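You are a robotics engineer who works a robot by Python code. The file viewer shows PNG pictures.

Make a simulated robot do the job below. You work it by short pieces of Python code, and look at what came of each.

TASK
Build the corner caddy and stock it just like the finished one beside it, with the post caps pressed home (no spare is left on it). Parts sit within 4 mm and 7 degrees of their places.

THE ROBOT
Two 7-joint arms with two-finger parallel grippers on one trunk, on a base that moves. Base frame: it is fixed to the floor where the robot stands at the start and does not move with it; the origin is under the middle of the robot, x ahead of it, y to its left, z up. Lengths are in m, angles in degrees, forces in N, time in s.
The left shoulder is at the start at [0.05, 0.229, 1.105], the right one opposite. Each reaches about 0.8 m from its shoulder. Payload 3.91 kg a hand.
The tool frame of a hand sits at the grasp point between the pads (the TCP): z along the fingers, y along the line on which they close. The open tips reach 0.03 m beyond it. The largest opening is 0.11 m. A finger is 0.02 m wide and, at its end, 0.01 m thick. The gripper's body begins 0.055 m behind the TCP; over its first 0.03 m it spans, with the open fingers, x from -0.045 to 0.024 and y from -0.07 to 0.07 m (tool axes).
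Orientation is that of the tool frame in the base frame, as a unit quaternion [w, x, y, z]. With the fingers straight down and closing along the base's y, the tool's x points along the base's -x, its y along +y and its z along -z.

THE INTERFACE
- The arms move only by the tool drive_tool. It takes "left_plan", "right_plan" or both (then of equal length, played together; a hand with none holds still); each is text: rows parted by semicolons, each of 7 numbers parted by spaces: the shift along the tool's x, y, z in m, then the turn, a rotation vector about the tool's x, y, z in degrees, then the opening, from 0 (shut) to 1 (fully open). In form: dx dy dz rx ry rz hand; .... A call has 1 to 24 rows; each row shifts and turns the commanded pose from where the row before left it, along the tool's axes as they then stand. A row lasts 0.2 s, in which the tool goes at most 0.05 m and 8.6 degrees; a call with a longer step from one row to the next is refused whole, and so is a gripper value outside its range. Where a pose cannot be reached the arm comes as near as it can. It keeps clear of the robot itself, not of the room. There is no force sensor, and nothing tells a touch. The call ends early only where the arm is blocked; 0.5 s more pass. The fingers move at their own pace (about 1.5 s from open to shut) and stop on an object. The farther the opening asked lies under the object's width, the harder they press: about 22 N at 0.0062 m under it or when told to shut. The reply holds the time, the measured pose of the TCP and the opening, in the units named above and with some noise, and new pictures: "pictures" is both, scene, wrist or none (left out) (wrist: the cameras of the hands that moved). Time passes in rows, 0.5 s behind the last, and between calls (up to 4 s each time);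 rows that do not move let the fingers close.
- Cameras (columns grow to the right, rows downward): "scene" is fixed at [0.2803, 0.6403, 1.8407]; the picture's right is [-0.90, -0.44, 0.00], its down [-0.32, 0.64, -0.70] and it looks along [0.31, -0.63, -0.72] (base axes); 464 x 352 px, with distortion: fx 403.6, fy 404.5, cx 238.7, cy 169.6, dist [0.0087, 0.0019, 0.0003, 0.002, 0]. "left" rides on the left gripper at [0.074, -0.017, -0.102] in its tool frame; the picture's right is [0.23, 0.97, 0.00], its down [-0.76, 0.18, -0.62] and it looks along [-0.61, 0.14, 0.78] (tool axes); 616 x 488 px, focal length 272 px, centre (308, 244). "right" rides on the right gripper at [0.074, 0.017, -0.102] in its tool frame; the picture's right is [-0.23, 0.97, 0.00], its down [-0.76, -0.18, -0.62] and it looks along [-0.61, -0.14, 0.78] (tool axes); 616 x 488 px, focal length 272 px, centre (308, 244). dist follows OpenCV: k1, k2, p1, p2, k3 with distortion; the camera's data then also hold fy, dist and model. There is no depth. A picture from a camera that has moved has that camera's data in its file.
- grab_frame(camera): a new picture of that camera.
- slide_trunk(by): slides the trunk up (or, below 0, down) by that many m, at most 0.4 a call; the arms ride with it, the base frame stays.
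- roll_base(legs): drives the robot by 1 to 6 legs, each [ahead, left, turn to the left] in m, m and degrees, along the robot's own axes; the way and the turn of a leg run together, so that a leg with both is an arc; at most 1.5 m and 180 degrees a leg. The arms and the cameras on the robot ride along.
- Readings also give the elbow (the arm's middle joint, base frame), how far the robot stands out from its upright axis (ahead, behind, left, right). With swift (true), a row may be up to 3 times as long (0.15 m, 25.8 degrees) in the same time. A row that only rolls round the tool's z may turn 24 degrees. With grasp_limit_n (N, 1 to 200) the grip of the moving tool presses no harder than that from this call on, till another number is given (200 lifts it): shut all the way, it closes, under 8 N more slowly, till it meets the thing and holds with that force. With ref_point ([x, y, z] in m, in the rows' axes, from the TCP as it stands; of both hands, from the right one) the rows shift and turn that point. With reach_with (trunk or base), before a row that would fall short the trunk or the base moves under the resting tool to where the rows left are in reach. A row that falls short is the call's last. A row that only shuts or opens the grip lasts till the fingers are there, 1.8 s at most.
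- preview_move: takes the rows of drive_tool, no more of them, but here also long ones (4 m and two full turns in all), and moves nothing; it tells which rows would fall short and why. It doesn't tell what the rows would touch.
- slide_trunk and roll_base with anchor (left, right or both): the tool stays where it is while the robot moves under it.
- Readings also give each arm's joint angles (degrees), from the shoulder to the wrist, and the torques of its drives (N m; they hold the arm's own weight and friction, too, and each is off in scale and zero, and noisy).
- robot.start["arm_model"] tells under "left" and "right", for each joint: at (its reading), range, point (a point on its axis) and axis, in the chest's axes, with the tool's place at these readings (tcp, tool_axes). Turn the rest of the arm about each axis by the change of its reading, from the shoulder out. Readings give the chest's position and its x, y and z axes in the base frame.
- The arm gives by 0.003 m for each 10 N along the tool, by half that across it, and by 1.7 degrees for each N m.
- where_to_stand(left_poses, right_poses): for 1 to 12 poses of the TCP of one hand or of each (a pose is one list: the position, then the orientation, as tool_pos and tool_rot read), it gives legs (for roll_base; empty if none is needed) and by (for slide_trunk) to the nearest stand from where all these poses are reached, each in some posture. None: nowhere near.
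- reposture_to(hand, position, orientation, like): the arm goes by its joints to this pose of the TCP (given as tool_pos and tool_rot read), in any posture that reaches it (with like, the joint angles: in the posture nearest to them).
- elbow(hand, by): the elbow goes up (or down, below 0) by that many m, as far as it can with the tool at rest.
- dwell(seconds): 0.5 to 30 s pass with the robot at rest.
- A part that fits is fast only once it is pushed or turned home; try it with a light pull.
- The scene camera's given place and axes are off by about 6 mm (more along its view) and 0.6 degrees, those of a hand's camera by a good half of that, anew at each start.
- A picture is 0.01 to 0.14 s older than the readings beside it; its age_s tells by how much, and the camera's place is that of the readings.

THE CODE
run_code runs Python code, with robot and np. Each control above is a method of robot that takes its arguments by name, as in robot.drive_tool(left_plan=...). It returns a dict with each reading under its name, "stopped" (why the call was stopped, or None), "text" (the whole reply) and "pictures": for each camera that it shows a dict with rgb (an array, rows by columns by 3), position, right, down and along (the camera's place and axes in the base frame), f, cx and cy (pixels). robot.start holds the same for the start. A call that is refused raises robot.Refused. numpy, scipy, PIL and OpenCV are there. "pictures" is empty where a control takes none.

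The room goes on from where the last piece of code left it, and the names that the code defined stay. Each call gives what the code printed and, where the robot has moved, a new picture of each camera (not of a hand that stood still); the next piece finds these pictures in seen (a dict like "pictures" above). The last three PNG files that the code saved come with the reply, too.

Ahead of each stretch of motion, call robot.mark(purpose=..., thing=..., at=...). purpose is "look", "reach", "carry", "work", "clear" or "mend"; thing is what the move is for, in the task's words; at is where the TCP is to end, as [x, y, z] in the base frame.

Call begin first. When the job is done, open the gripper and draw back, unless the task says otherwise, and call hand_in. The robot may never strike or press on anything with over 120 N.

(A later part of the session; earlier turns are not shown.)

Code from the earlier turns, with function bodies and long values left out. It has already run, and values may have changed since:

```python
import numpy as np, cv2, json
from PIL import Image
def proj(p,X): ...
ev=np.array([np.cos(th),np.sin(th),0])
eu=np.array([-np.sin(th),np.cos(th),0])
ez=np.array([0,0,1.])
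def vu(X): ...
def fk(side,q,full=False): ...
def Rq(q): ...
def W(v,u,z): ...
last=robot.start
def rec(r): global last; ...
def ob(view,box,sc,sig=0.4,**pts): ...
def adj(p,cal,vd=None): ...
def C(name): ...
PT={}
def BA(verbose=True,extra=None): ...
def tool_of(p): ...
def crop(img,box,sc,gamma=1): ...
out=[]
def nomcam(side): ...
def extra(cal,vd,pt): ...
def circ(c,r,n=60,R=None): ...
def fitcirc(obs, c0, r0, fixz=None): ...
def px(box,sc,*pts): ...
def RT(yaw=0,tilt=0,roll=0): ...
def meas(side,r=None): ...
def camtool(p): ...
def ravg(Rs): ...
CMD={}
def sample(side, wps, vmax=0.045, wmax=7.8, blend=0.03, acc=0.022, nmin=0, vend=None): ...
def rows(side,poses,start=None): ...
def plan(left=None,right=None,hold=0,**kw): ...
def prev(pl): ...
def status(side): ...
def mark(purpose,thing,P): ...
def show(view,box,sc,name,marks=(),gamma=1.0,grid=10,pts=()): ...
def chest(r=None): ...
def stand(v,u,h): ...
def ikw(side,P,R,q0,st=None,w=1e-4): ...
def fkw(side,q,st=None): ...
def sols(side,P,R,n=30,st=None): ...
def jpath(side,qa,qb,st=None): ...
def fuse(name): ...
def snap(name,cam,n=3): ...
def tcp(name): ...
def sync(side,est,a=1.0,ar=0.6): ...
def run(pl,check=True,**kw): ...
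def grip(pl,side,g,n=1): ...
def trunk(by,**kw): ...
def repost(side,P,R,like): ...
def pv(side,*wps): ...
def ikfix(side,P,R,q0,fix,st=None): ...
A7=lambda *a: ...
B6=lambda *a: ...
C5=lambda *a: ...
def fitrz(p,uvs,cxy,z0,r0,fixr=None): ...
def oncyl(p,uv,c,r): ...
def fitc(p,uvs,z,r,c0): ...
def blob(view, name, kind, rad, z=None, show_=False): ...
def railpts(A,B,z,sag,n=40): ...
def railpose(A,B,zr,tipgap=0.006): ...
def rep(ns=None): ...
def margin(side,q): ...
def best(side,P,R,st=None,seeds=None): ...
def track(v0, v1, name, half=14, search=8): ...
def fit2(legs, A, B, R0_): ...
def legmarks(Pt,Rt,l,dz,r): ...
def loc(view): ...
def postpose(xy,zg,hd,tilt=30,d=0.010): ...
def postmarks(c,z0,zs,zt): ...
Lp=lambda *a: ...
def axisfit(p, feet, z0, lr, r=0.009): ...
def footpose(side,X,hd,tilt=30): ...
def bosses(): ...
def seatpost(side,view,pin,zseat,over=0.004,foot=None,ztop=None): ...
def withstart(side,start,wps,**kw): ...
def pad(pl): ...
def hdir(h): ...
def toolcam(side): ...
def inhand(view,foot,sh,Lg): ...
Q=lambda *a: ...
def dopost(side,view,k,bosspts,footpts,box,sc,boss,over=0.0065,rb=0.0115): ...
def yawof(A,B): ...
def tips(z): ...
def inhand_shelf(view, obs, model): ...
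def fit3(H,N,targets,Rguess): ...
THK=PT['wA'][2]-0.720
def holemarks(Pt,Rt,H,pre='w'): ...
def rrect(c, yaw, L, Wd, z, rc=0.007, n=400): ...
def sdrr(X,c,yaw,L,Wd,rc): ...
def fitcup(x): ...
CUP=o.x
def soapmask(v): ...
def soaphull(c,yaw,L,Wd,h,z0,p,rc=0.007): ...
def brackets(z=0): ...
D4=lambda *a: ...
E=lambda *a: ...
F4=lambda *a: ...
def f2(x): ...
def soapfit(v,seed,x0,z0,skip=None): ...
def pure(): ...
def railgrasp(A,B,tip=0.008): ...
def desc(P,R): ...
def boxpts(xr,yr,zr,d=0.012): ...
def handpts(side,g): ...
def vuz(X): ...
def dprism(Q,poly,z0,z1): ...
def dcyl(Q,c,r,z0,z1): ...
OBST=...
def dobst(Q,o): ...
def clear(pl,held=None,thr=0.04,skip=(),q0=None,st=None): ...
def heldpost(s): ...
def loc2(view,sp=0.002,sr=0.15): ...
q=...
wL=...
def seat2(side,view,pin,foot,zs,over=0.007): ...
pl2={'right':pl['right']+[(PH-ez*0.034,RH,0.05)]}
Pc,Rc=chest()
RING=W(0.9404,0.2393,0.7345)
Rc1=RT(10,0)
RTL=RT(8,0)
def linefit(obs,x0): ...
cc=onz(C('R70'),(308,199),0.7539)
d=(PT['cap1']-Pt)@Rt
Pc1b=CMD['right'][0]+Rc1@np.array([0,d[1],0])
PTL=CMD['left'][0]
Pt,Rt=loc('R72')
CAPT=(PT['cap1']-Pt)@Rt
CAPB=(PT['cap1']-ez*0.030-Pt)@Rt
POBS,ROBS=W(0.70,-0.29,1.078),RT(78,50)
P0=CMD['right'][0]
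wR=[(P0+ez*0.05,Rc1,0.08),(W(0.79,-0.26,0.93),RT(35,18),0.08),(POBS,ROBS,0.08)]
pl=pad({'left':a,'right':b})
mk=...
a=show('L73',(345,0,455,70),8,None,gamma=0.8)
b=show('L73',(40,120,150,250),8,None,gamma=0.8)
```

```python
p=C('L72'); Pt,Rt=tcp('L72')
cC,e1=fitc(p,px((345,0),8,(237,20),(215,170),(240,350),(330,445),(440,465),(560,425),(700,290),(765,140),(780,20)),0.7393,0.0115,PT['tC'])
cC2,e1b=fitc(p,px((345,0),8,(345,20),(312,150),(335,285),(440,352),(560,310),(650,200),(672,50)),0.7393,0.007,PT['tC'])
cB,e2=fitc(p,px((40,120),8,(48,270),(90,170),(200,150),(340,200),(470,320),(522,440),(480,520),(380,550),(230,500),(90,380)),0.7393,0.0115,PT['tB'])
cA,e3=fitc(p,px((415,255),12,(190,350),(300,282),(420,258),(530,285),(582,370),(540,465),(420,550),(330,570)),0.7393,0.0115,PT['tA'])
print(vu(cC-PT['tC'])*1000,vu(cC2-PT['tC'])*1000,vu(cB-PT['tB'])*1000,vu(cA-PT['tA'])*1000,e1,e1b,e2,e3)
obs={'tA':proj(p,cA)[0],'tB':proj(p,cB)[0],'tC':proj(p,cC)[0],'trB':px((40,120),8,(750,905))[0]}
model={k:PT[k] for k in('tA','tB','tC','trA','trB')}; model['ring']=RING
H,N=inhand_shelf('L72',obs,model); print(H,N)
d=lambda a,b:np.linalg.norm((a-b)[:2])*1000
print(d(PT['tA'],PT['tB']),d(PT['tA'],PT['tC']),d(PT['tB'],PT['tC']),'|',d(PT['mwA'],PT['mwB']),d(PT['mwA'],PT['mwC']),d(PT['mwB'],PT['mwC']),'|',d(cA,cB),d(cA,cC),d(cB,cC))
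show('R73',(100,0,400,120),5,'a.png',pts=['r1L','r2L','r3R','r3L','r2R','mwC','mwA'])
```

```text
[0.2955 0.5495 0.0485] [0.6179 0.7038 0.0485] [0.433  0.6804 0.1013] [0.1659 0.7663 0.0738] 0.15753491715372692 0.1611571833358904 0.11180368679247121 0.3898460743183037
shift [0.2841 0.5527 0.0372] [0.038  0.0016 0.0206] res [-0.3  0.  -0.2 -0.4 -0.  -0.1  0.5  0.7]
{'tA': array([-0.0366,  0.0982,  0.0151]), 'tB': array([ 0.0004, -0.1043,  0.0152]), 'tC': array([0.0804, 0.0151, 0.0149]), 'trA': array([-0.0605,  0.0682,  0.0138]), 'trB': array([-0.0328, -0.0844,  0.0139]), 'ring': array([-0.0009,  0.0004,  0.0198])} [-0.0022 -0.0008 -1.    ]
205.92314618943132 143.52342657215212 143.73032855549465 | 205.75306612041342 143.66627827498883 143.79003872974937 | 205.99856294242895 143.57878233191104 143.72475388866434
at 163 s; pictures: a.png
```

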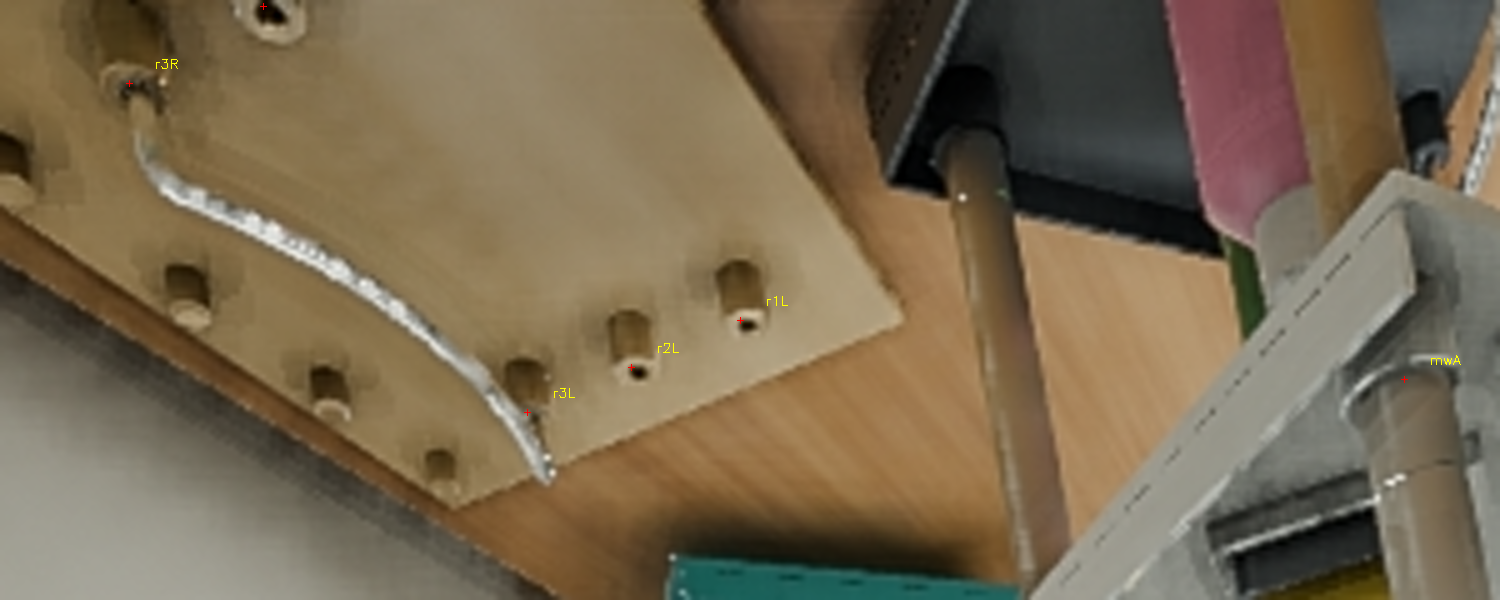

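```python
TIP={k:np.r_[PT['mw'+k][:2],1.0785]+W(0.0015,-0.0005,0) for k in 'ABC'}
Hs=[H['t'+k] for k in 'ABC']
Ph,Rh=fit3(Hs,N,[TIP[k]+ez*(THK+0.011) for k in 'ABC'],RT(188)); print(vu(Ph),yawof(Rh) if callable(yawof) else '')
# shelf outline in the tool frame
Pt,Rt=tcp('L72')
apex=W(0.832,0.2434,0); ang=np.radians(np.linspace(-47.5,42.8,16))
out=np.vstack([np.linspace(apex,apex+0.186*(np.cos(a)*ev+np.sin(a)*eu),8) for a in(ang[0],ang[-1])]+[[apex+0.186*(np.cos(a)*ev+np.sin(a)*eu) for a in ang]])
SHELF=(np.vstack([out+ez*0.72,out+ez*0.74])-Pt)@Rt
wL=[(W(0.88,0.255,0.85),RT(16),0.42),(W(0.81,0.29,0.98),RT(80),0.42),(W(0.77,0.25,1.12),RT(145),0.42),(W(0.72,0.08,1.15),RT(183),0.42),(Ph+ez*0.022,Rh,0.42),(Ph,Rh,0.42)]
pl=plan(left=wL,vmax=0.04,acc=0.016,vend=0.006,blend=0.05)
pl2={'left':pl['left'],'right':[(*CMD['right'],0.2)]*len(pl['left'])}
clear(pl2,held={'left':SHELF},thr=0.06)
Pc,Rc=chest(); q=np.array(last['left_joint angles'])
for P,R,g in pl['left'][::2]:
    q,e,a=ikw('left',P,R,q,None,3e-4); pts=fk('left',q,True)[2]@Rc.T+Pc
    from scipy.spatial.distance import cdist
    print(vu(P).round(3),q.round(0),round(cdist(P+SHELF@R.T,np.linspace(pts[1],pts[3],10)).min(),3),round(vuz(P+SHELF@R.T)[:,0].min(),3))
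prev(pl)
show('L72',(0,0,616,330),2,'a.png',marks=[Pt+SHELF@Rt.T])
```

```text
Traceback (most recent call last):
  File "code140", line 3, in <module>
    Ph,Rh=fit3(Hs,N,[TIP[k]+ez*(THK+0.011) for k in 'ABC'],RT(188)); print(vu(Ph),yawof(Rh) if callable(yawof) else '')
                                                                                  ~~~~~^^^^
TypeError: yawof() missing 1 required positional argument: 'B'
at 163 s; pictures: none, as the robot has not moved
```

```python
print(desc(Ph,Rh))
Pt,Rt=tcp('L72')
apex=W(0.832,0.2434,0); ang=np.radians(np.linspace(-47.5,42.8,16))
out=np.vstack([np.linspace(apex,apex+0.186*(np.cos(a)*ev+np.sin(a)*eu),8) for a in(ang[0],ang[-1])]+[[apex+0.186*(np.cos(a)*ev+np.sin(a)*eu) for a in ang]])
SHELF=(np.vstack([out+ez*0.72,out+ez*0.74])-Pt)@Rt
wL=[(W(0.88,0.255,0.85),RT(16),0.42),(W(0.81,0.29,0.98),RT(80),0.42),(W(0.77,0.25,1.12),RT(145),0.42),(W(0.72,0.08,1.15),RT(183),0.42),(Ph+ez*0.022,Rh,0.42),(Ph,Rh,0.42)]
pl=plan(left=wL,vmax=0.04,acc=0.016,vend=0.006,blend=0.05)
pl2={'left':pl['left'],'right':[(*CMD['right'],0.2)]*len(pl['left'])}
clear(pl2,held={'left':SHELF},thr=0.06)
Pc,Rc=chest(); q=np.array(last['left_joint angles'])
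from scipy.spatial.distance import cdist
for P,R,g in pl['left'][::2]:
    q,e,a=ikw('left',P,R,q,None,3e-4); pts=fk('left',q,True)[2]@Rc.T+Pc
    print(vu(P).round(3),q.round(0),round(cdist(P+SHELF@R.T,np.linspace(pts[1],pts[3],10)).min(),3),round(vuz(P+SHELF@R.T)[:,0].min(),3))
prev(pl)
show('L72',(0,0,616,330),2,'a.png',marks=[Pt+SHELF@Rt.T])
```

```text
[ 0.676 -0.029  1.124] hd -172 tilt 0
left n 30 end q [113.  23. -86. 120. -65.  91. 106.] min margin 9 elbow [0.697 0.271 1.301]
right n 30 end q [ 82.  95. -79. 134. 129. -55. -51.] min margin 10 elbow [ 0.423 -0.604  1.192]
arms (0.106, 29, 'held', 'fing')
   ('left', 'held', 'postB') (0.015, 29)
   ('left', 'held', 'postC') (0.015, 29)
   ('left', 'held', 'postA') (0.015, 29)
   ('left', 'held', 'wall') (0.038, 0)
   ('left', 'fing', 'postB') (0.046, 25)
   ('left', 'body', 'sill') (0.055, 0)
   ('left', 'fore', 'sill') (0.056, 0)
[0.932 0.241 0.794] [  71.   37.  -96.   60.  -95.   68. -146.] 0.367 0.824
[0.89  0.253 0.841] [  75.   49.  -96.   80.  -97.   72. -132.] 0.363 0.782
[0.865 0.262 0.878] [  78.   56.  -94.   89.  -97.   76. -116.] 0.353 0.763
[0.848 0.271 0.909] [  81.   60.  -93.   95.  -96.   79. -100.] 0.33 0.76
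[0.831 0.279 0.94 ] [ 83.  65. -91. 100. -94.  83. -84.] 0.3 0.746
[0.815 0.287 0.972] [ 86.  68. -90. 104. -92.  87. -68.] 0.276 0.705
[0.803 0.283 1.004] [ 89.  70. -88. 108. -90.  92. -51.] 0.255 0.677
[0.794 0.274 1.038] [ 93.  70. -86. 110. -87.  96. -33.] 0.236 0.66
[0.784 0.264 1.071] [ 97.  70. -84. 112. -83. 101. -15.] 0.224 0.653
[0.774 0.254 1.104] [101.  68. -82. 112. -79. 105.   3.] 0.218 0.656
[0.759 0.214 1.126] [104.  64. -82. 116. -75. 106.  27.] 0.212 0.659
[0.739 0.145 1.138] [108.  55. -82. 120. -69. 104.  56.] 0.203 0.653
[0.717 0.075 1.148] [112.  43. -83. 120. -65. 100.  82.] 0.192 0.638
[0.689 0.003 1.147] [114.  30. -84. 120. -62.  95.  99.] 0.189 0.61
[ 0.676 -0.029  1.13 ] [114.  24. -85. 120. -64.  91. 105.] 0.198 0.598
30 rows: every row is in reach
at 163 s; pictures: scene, a.png
```

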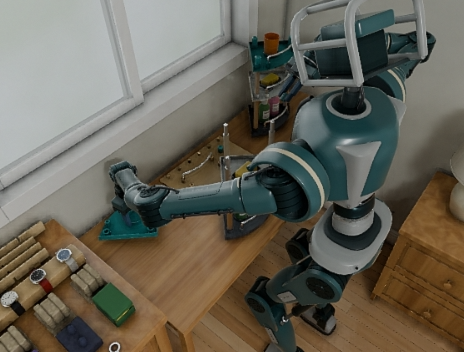

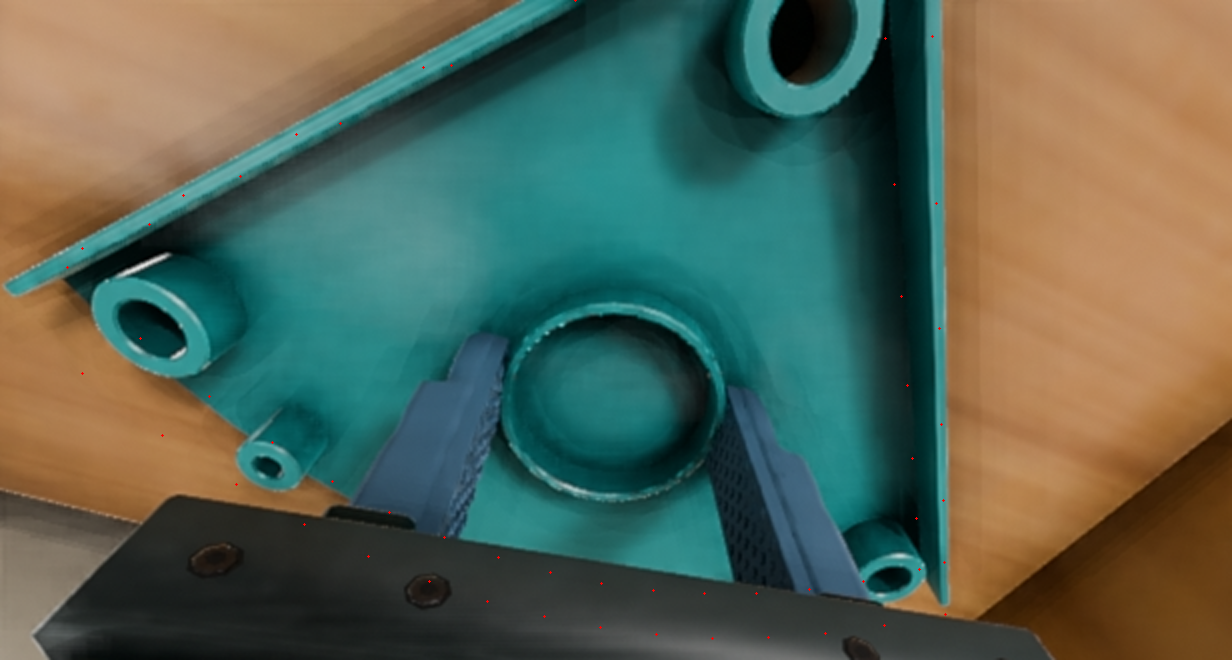

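```python
wL=[(W(0.88,0.255,0.85),RT(25),0.42),(W(0.81,0.28,0.98),RT(70),0.42),(W(0.77,0.24,1.12),RT(115),0.42),(W(0.72,0.08,1.15),RT(160),0.42),(Ph+ez*0.022,Rh,0.42),(Ph,Rh,0.42)]
for acc in (0.02,0.024,0.028):
    pl=plan(left=wL,vmax=0.045,wmax=8.45,acc=acc,vend=0.009,blend=0.05); print(len(pl['left']))
    if len(pl['left'])<=24: break
pl2={'left':pl['left'],'right':[(*CMD['right'],0.2)]*len(pl['left'])}
clear(pl2,held={'left':SHELF},thr=0.045)
mark('carry','teal shelf',Ph)
run(pl)
snap('L74','left'); snap('R74','right')
Pt,Rt=tcp('L74')
tipm=[(circ(TIP[k],0.004,16),(255,0,0)) for k in 'ABC']
show('L74',(0,0,616,488),2,'a.png',marks=tipm+holemarks(Pt,Rt,H,'t'),pts=['cap2','cap3','r1R','r2R','r1L','r2L'])
show('R74',(260,150,460,300),6,'b.png',marks=tipm+holemarks(Pt,Rt,H,'t'))
```

```text
24
left n 24 end q [116.  24. -89. 120. -63.  88. 104.] min margin 9 elbow [0.69  0.272 1.315]
right n 24 end q [ 82.  95. -79. 134. 129. -55. -51.] min margin 10 elbow [ 0.423 -0.604  1.192]
arms (0.106, 23, 'held', 'fing')
   ('left', 'held', 'postB') (0.015, 23)
   ('left', 'held', 'postC') (0.015, 23)
   ('left', 'held', 'postA') (0.015, 23)
   ('left', 'held', 'wall') (0.04, 0)
{"left joints allow a turn about the tool's z of": [280.0, -120.0]}
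left vuz [ 0.6741 -0.0272  1.1228] err mm [-1.9  1.3 -1.1] deg [-0.14 -0.15  0.08] w 0.0567 q [115.1, 24.1, -88.1, 121.1, -64.2, 88.4, 105.0] tq [6.37, 0.45, 7.43, -1.24, -0.17, -0.09, -0.14]
t 168.1 chest [0.3569, -0.1462, 1.188]
at 168 s; pictures: scene, left, a.png, b.png
```

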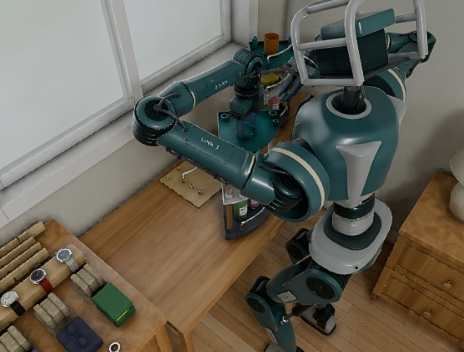

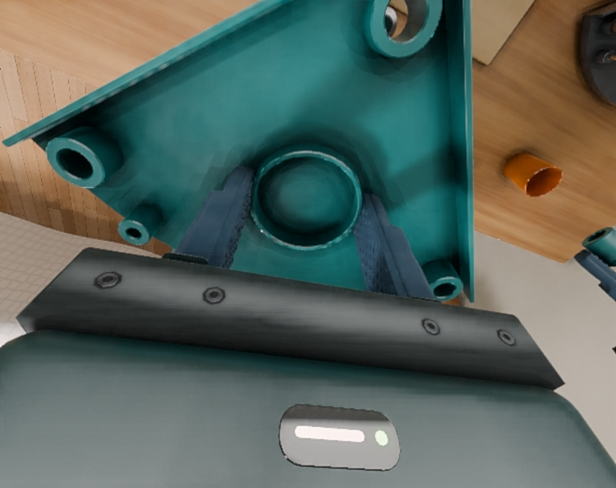

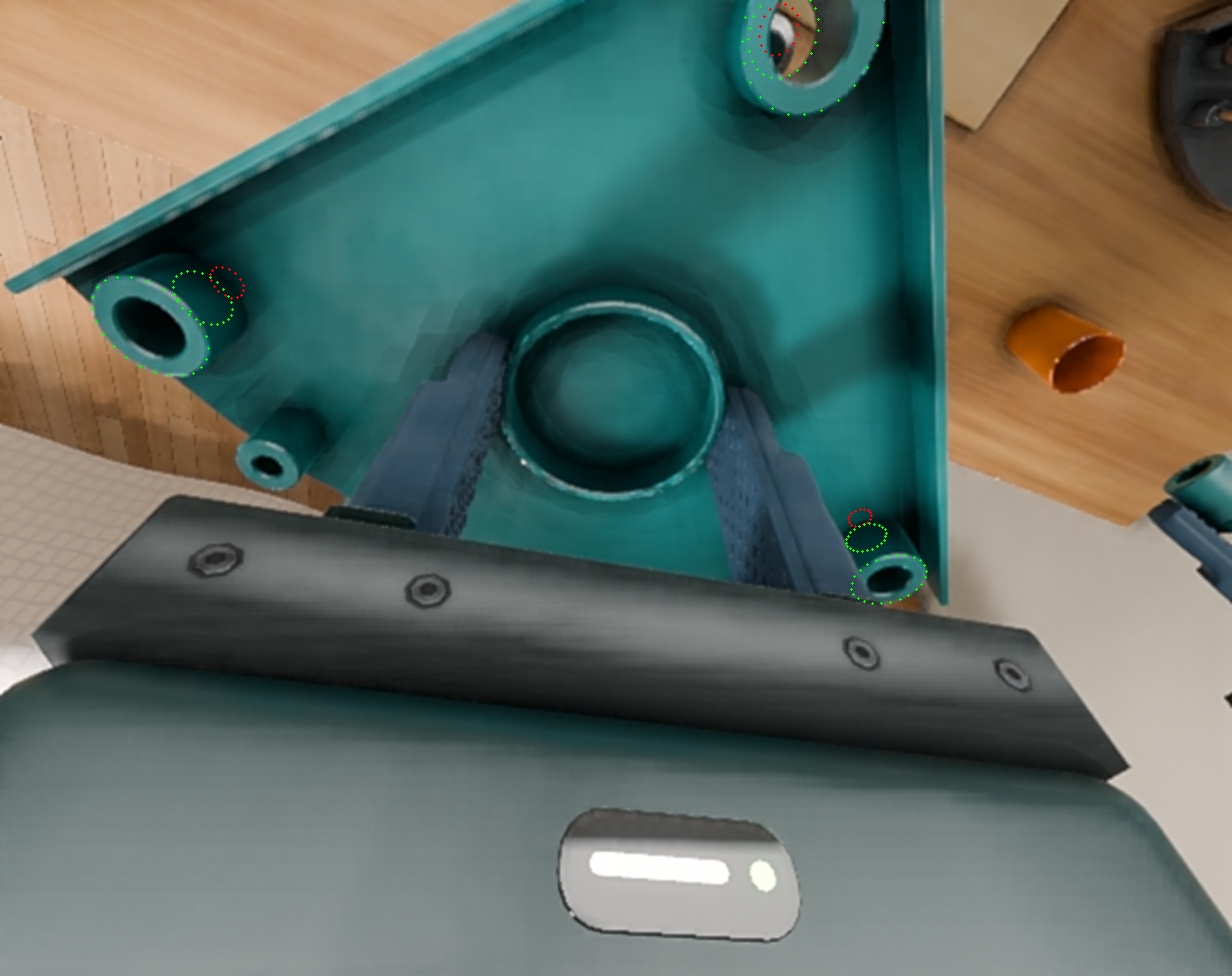

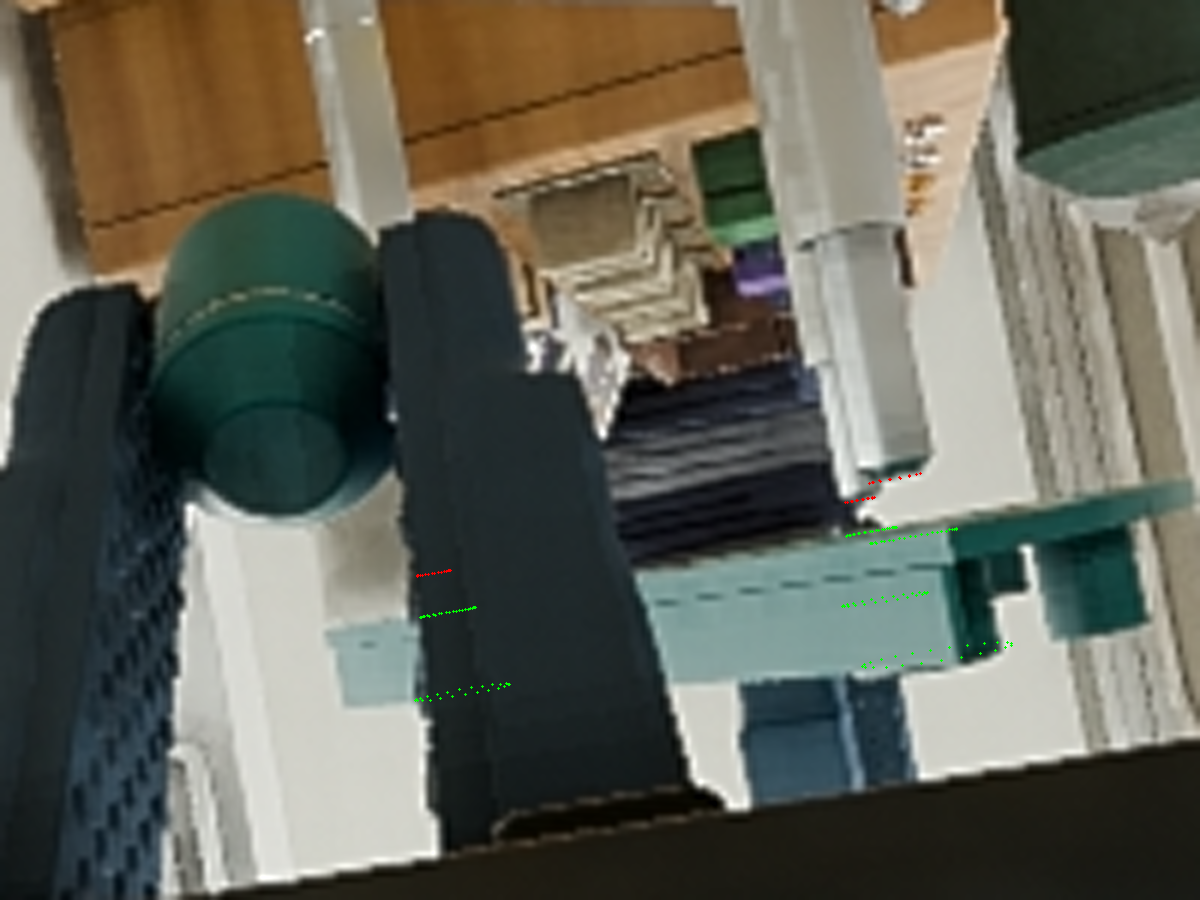

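```python
show('L74',(360,0,445,65),12,'a.png',marks=tipm+holemarks(Pt,Rt,H,'t')+[(circ(TIP['C']-ez*0.004,0.006,30),(255,255,0)),(circ(TIP['C']-ez*0.0405,0.009,30),(0,0,255))])
Hm={k:Pt+Rt@H[k] for k in H}
show('R74',(385,200,465,270),14,'b.png',marks=tipm+holemarks(Pt,Rt,H,'t')+[(circ(Hm['trA'],0.007,30),(255,255,0)),(circ(Hm['trB'],0.007,30),(255,0,255))],gamma=0.7)
show('L74',(460,0,616,260),4,'c.png',marks=[circ(np.r_[CUP[:2],0.793],0.0289,30)],gamma=0.8)
print(vu(Pt),{k:(vu(Hm['t'+k]-TIP[k])*1000).round(1) for k in 'ABC'}); print(list(PT))
```

```text
[ 0.6746 -0.0277  1.1224] {'A': array([-1.1,  0.7, 28.9]), 'B': array([-1.4,  0.9, 28.5]), 'C': array([-1.4,  0.9, 29.1])}
['pinA', 'pinB', 'pinC', 'brA', 'brB', 'dcC', 'dcA', 'dcB', 'wA', 'wB', 'wC', 'wrA', 'wrB', 'wcC', 'wcA', 'wcB', 'bdR', 'bdL', 'cap1', 'gtop', 'cuptop', 'r1R', 'r2R', 'r3R', 'cap2', 'cap3', 'r1L', 'r2L', 'r3L', 'tC', 'tB', 'tA', 'trB', 'trA', 'p3s', 'bossA', 'bossB', 'bossC', 'k1', 'k2', 'k3', 'k4', 'mwA', 'mwB', 'mwC', 'mwrA', 'mwrB', 'mk1', 'mk2', 'mk3', 'mk4', 'ring']
at 168 s; pictures: a.png, b.png, c.png
```

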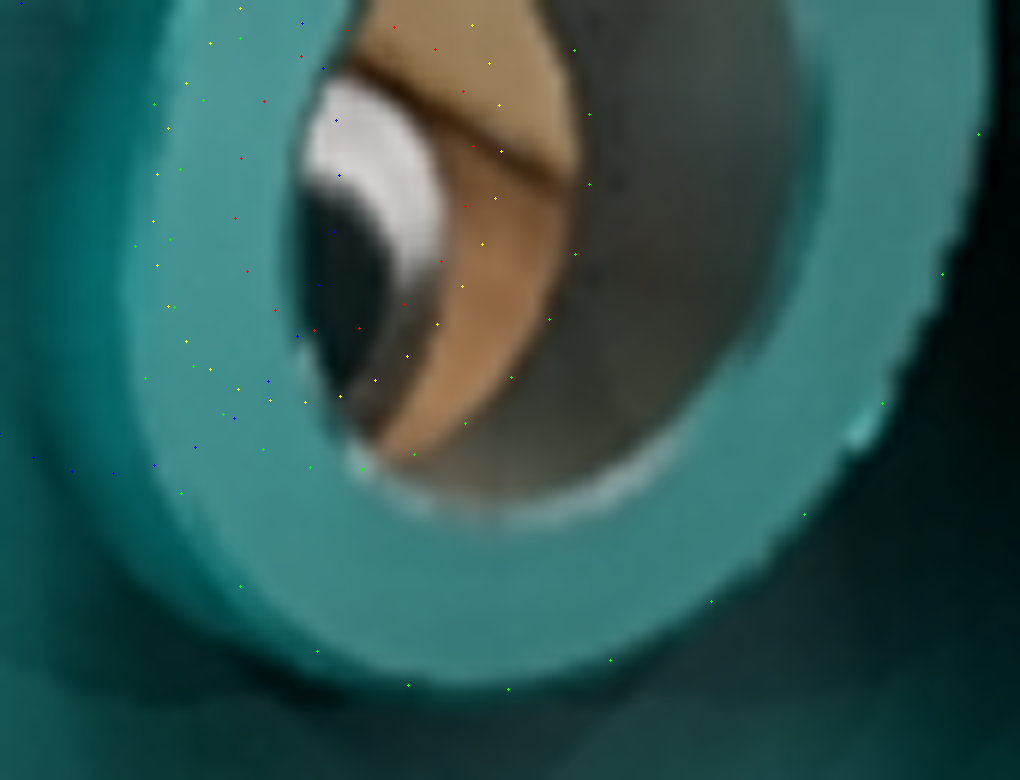

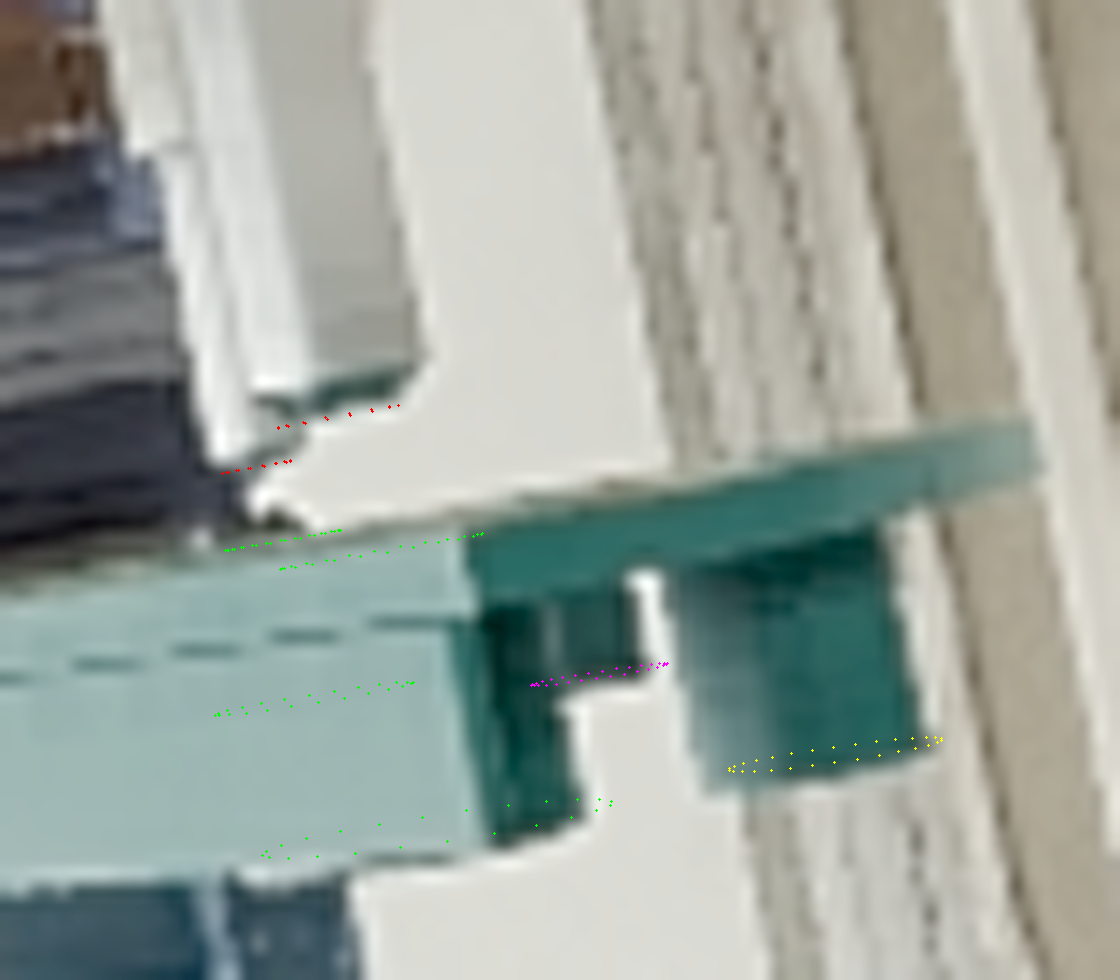

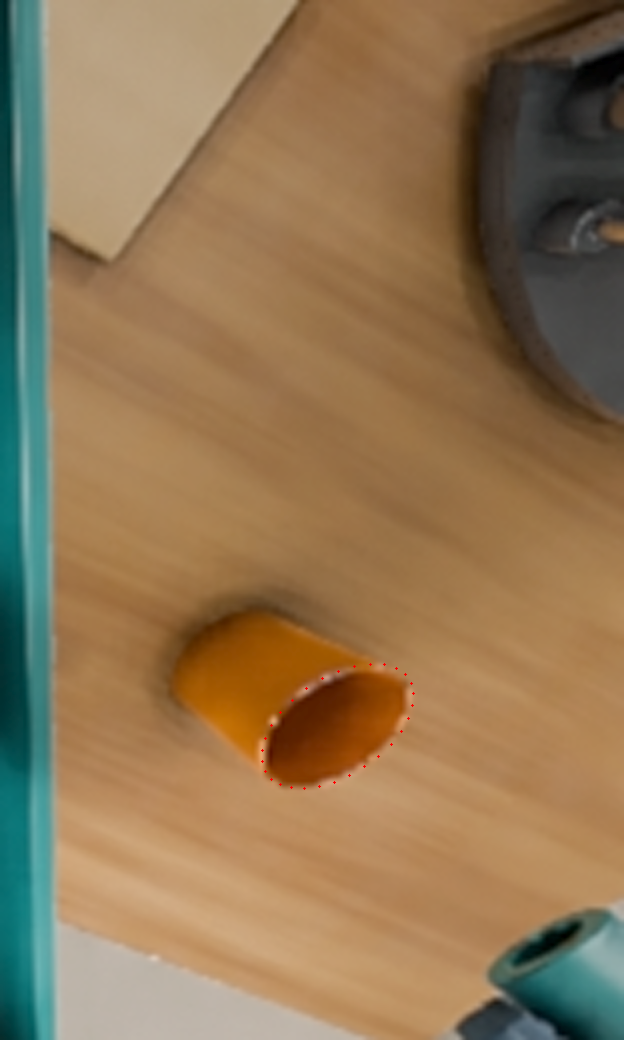

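```python
p=C('L74'); b=(360,0)
t1,e1=fitc(p,px(b,12,(340,75),(400,110),(435,165),(445,240),(430,330),(380,420)),1.075,0.0058,TIP['C'])
t2,e2=fitc(p,px(b,12,(310,182),(360,205),(392,265),(385,335),(345,400)),1.078,0.0037,TIP['C'])
hb,e3=fitc(p,px(b,12,(540,20),(575,100),(578,200),(545,310),(480,410),(420,458)),Hm['tC'][2]-THK,0.0066,Hm['tC'])
ht,e4=fitc(p,px(b,12,(165,40),(128,220),(145,430),(230,595),(370,675),(500,688),(680,620),(860,440),(960,230),(990,50)),Hm['tC'][2],0.0115,Hm['tC'])
for n,x in(('tip outer',t1),('tip top',t2),('hole bottom',hb),('hole top',ht),('model',Hm['tC'])): print(n,(vu(x-TIP['C'])*1000).round(1))
print(e1,e2,e3,e4)
```

```text
tip outer [-3.   0.3 -3.5]
tip top [ 0.2 -3.8 -0.5]
hole bottom [-1.8  1.1  9.9]
hole top [-1.3  1.1 29.1]
model [-1.4  0.9 29.1]
0.04838752276827521 1.276206637527939 0.04339705916470524 0.09254917546753845
at 168 s; pictures: none, as the robot has not moved
```

```python
t2,e2=fitc(p,px(b,12,(310,182),(360,205),(392,265),(385,335),(345,400)),1.078,0.0037,t1); print((vu(t2-TIP['C'])*1000).round(1),e2)
sync('left',(Pt,Rt),1.0,0.5)
P1=Pt+W(-0.0010,-0.0008,0); R1=CMD['left'][1]
mark('work','teal shelf',P1-ez*0.0505)
run(plan(left=[(P1-ez*0.006,R1,0.42),(P1-ez*0.019,R1,0.42)],vmax=0.005,acc=0.004,blend=0.002))
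snap('L75','left'); snap('R75','right')
show('L75',(0,0,616,330),2,'a.png',marks=holemarks(*tcp('L75'),H,'t'))
show('R75',(260,150,460,300),6,'b.png',marks=holemarks(*tcp('L75'),H,'t'))
```

```text
[-3.9  0.3 -0.5] 0.11130472515303276
{"left joints allow a turn about the tool's z of": [280.0, -120.0]}
left vuz [ 0.6743 -0.0278  1.1024] err mm [ 0.7  0.7 -1. ] deg [-0.08 -0.04 -0.08] w 0.0567 q [113.4, 24.0, -89.9, 122.6, -66.9, 86.6, 105.9] tq [6.38, -0.57, 7.64, -1.06, -0.21, -0.12, -0.03]
t 169.5 chest [0.3569, -0.1461, 1.188]
at 169 s; pictures: scene, left, a.png, b.png
```

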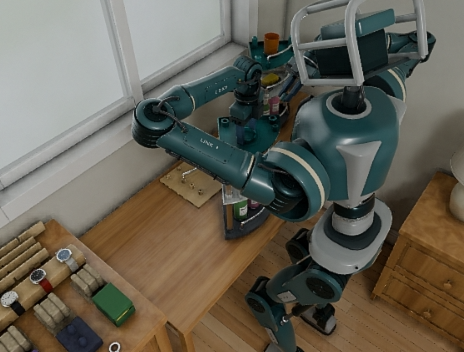

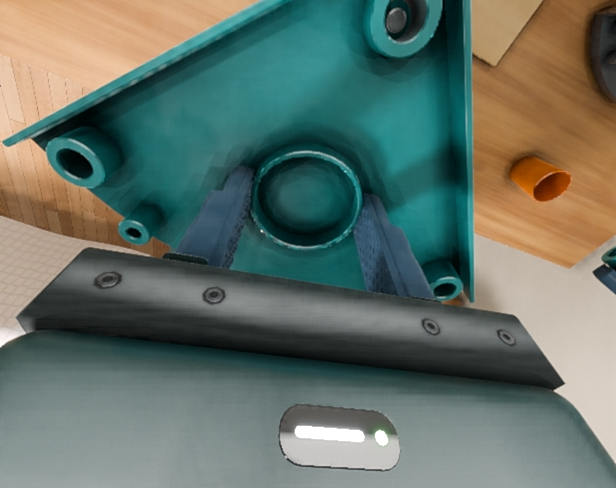

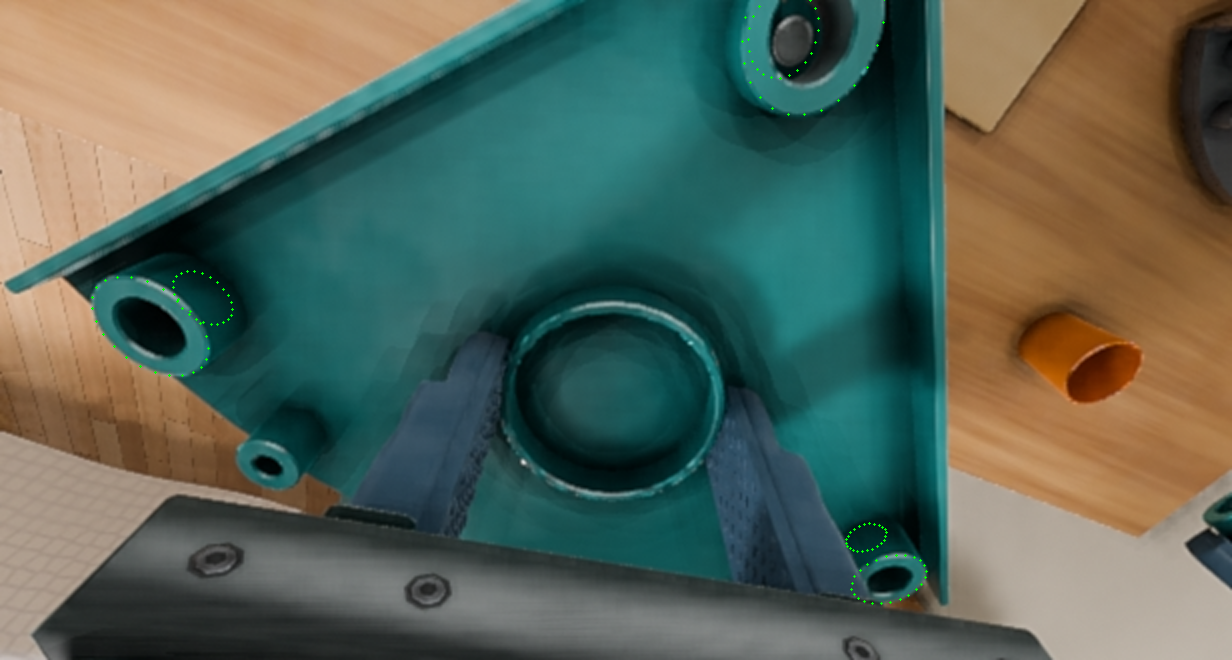

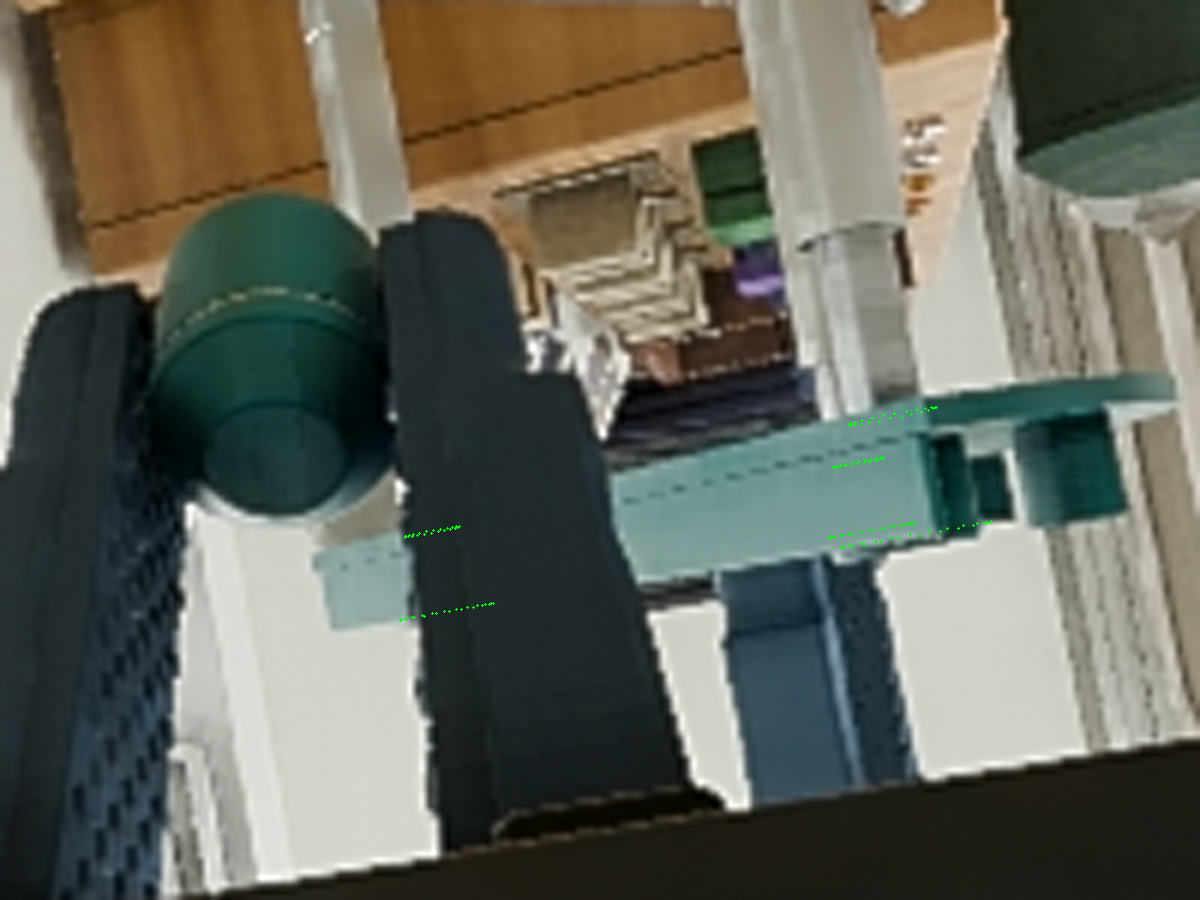

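```python
P2=np.r_[P1[:2],1.0675]+W(-0.0003,0,0)
run(plan(left=[(P2,R1,0.42)],vmax=0.007,acc=0.005,vend=0.003))
snap('L76','left'); snap('R76','right')
show('L76',(0,0,616,330),2,'a.png',marks=holemarks(*tcp('L76'),H,'t'))
show('R76',(260,130,460,280),6,'b.png',marks=holemarks(*tcp('L76'),H,'t'))
```

```text
{"left joints allow a turn about the tool's z of": [280.0, -130.0]}
left vuz [ 0.6741 -0.029   1.0747] err mm [ 0.7 -0.5  7.2] deg [ 0.05 -0.14  0.04] w 0.0567 q [111.2, 23.4, -93.6, 124.3, -71.1, 83.3, 107.2] tq [3.56, -1.62, 2.17, 0.19, -0.52, -0.23, -0.1]
t 171.0 chest [0.3548, -0.1457, 1.1864]
at 171 s; pictures: scene, left, a.png, b.png
```

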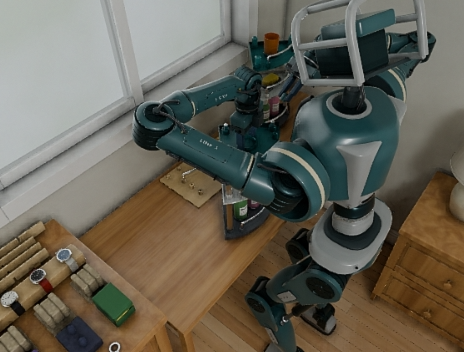

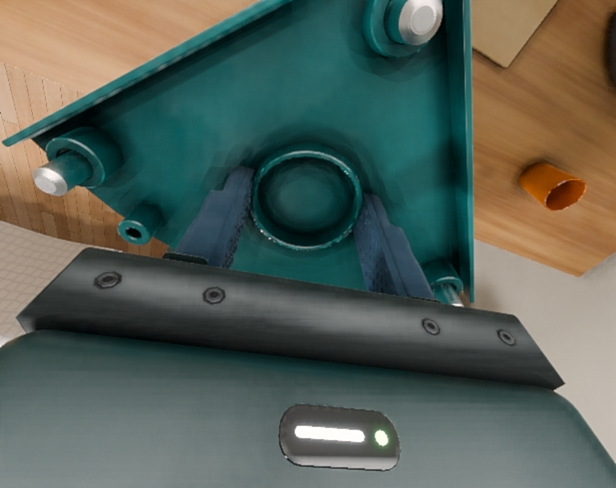

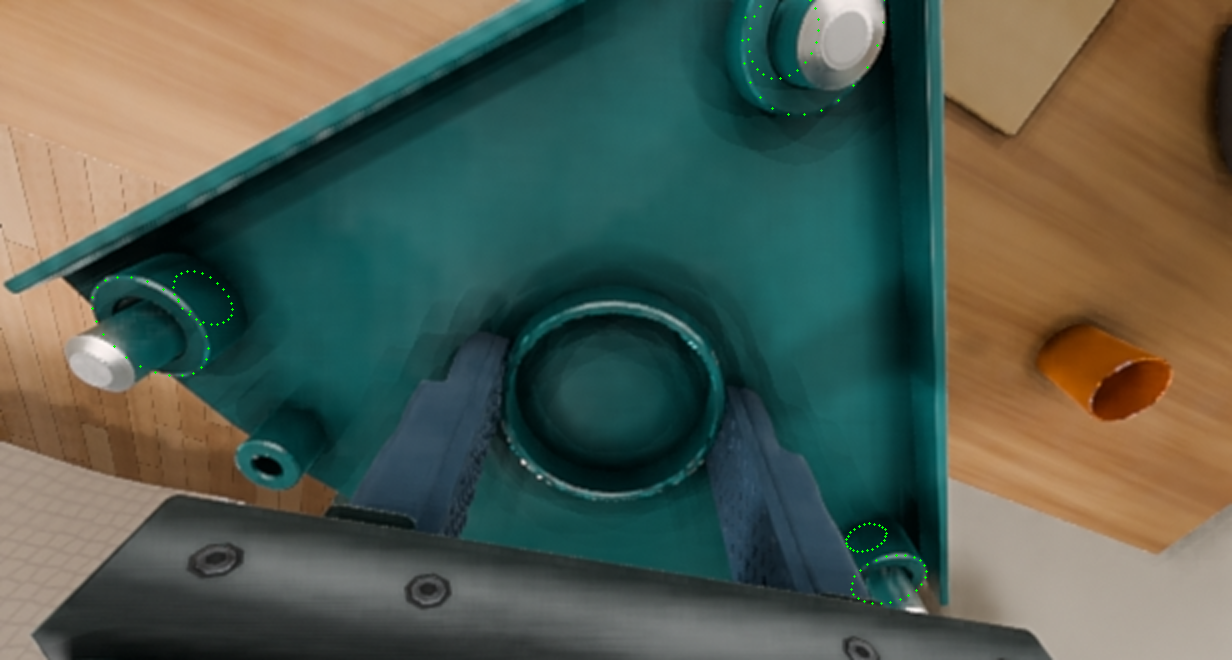

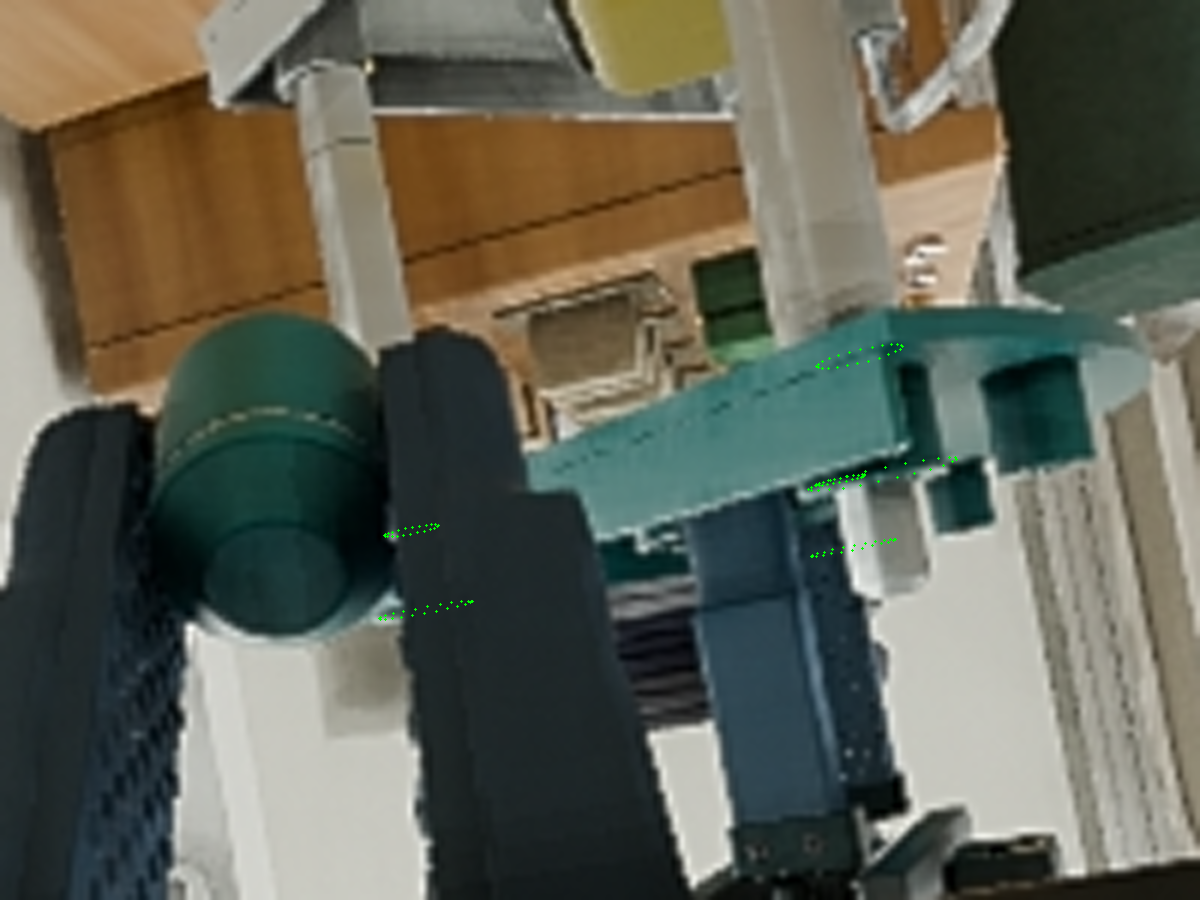

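```python
bx=(380,165,440,245)
pA=C('R76'); 
mk=[(circ(np.r_[TIP['A'][:2],z]+W(-0.0003,0,0),r,36),c) for z,r,c in((1.038,0.0088,(255,0,0)),(1.0573,0.0115,(0,255,0)),(1.0785,0.004,(255,255,0)))]
a=show('R74',bx,12,None,marks=mk,gamma=0.8); b=show('R76',bx,12,None,marks=mk,gamma=0.8)
Image.fromarray(np.hstack([a,b])).save('a.png')
Pt,Rt=tcp('L76'); p=C('L76')
show('L76',(20,115,140,210),10,'b.png',marks=[(circ(Pt+Rt@H['tB']+ez*h,r,30),c) for h,r,c in((0,0.006,(255,0,0)),(0.018,0.006,(0,255,0)),(0.021,0.0037,(255,255,0)))],gamma=0.8)
```

```text
at 171 s; pictures: a.png, b.png
```

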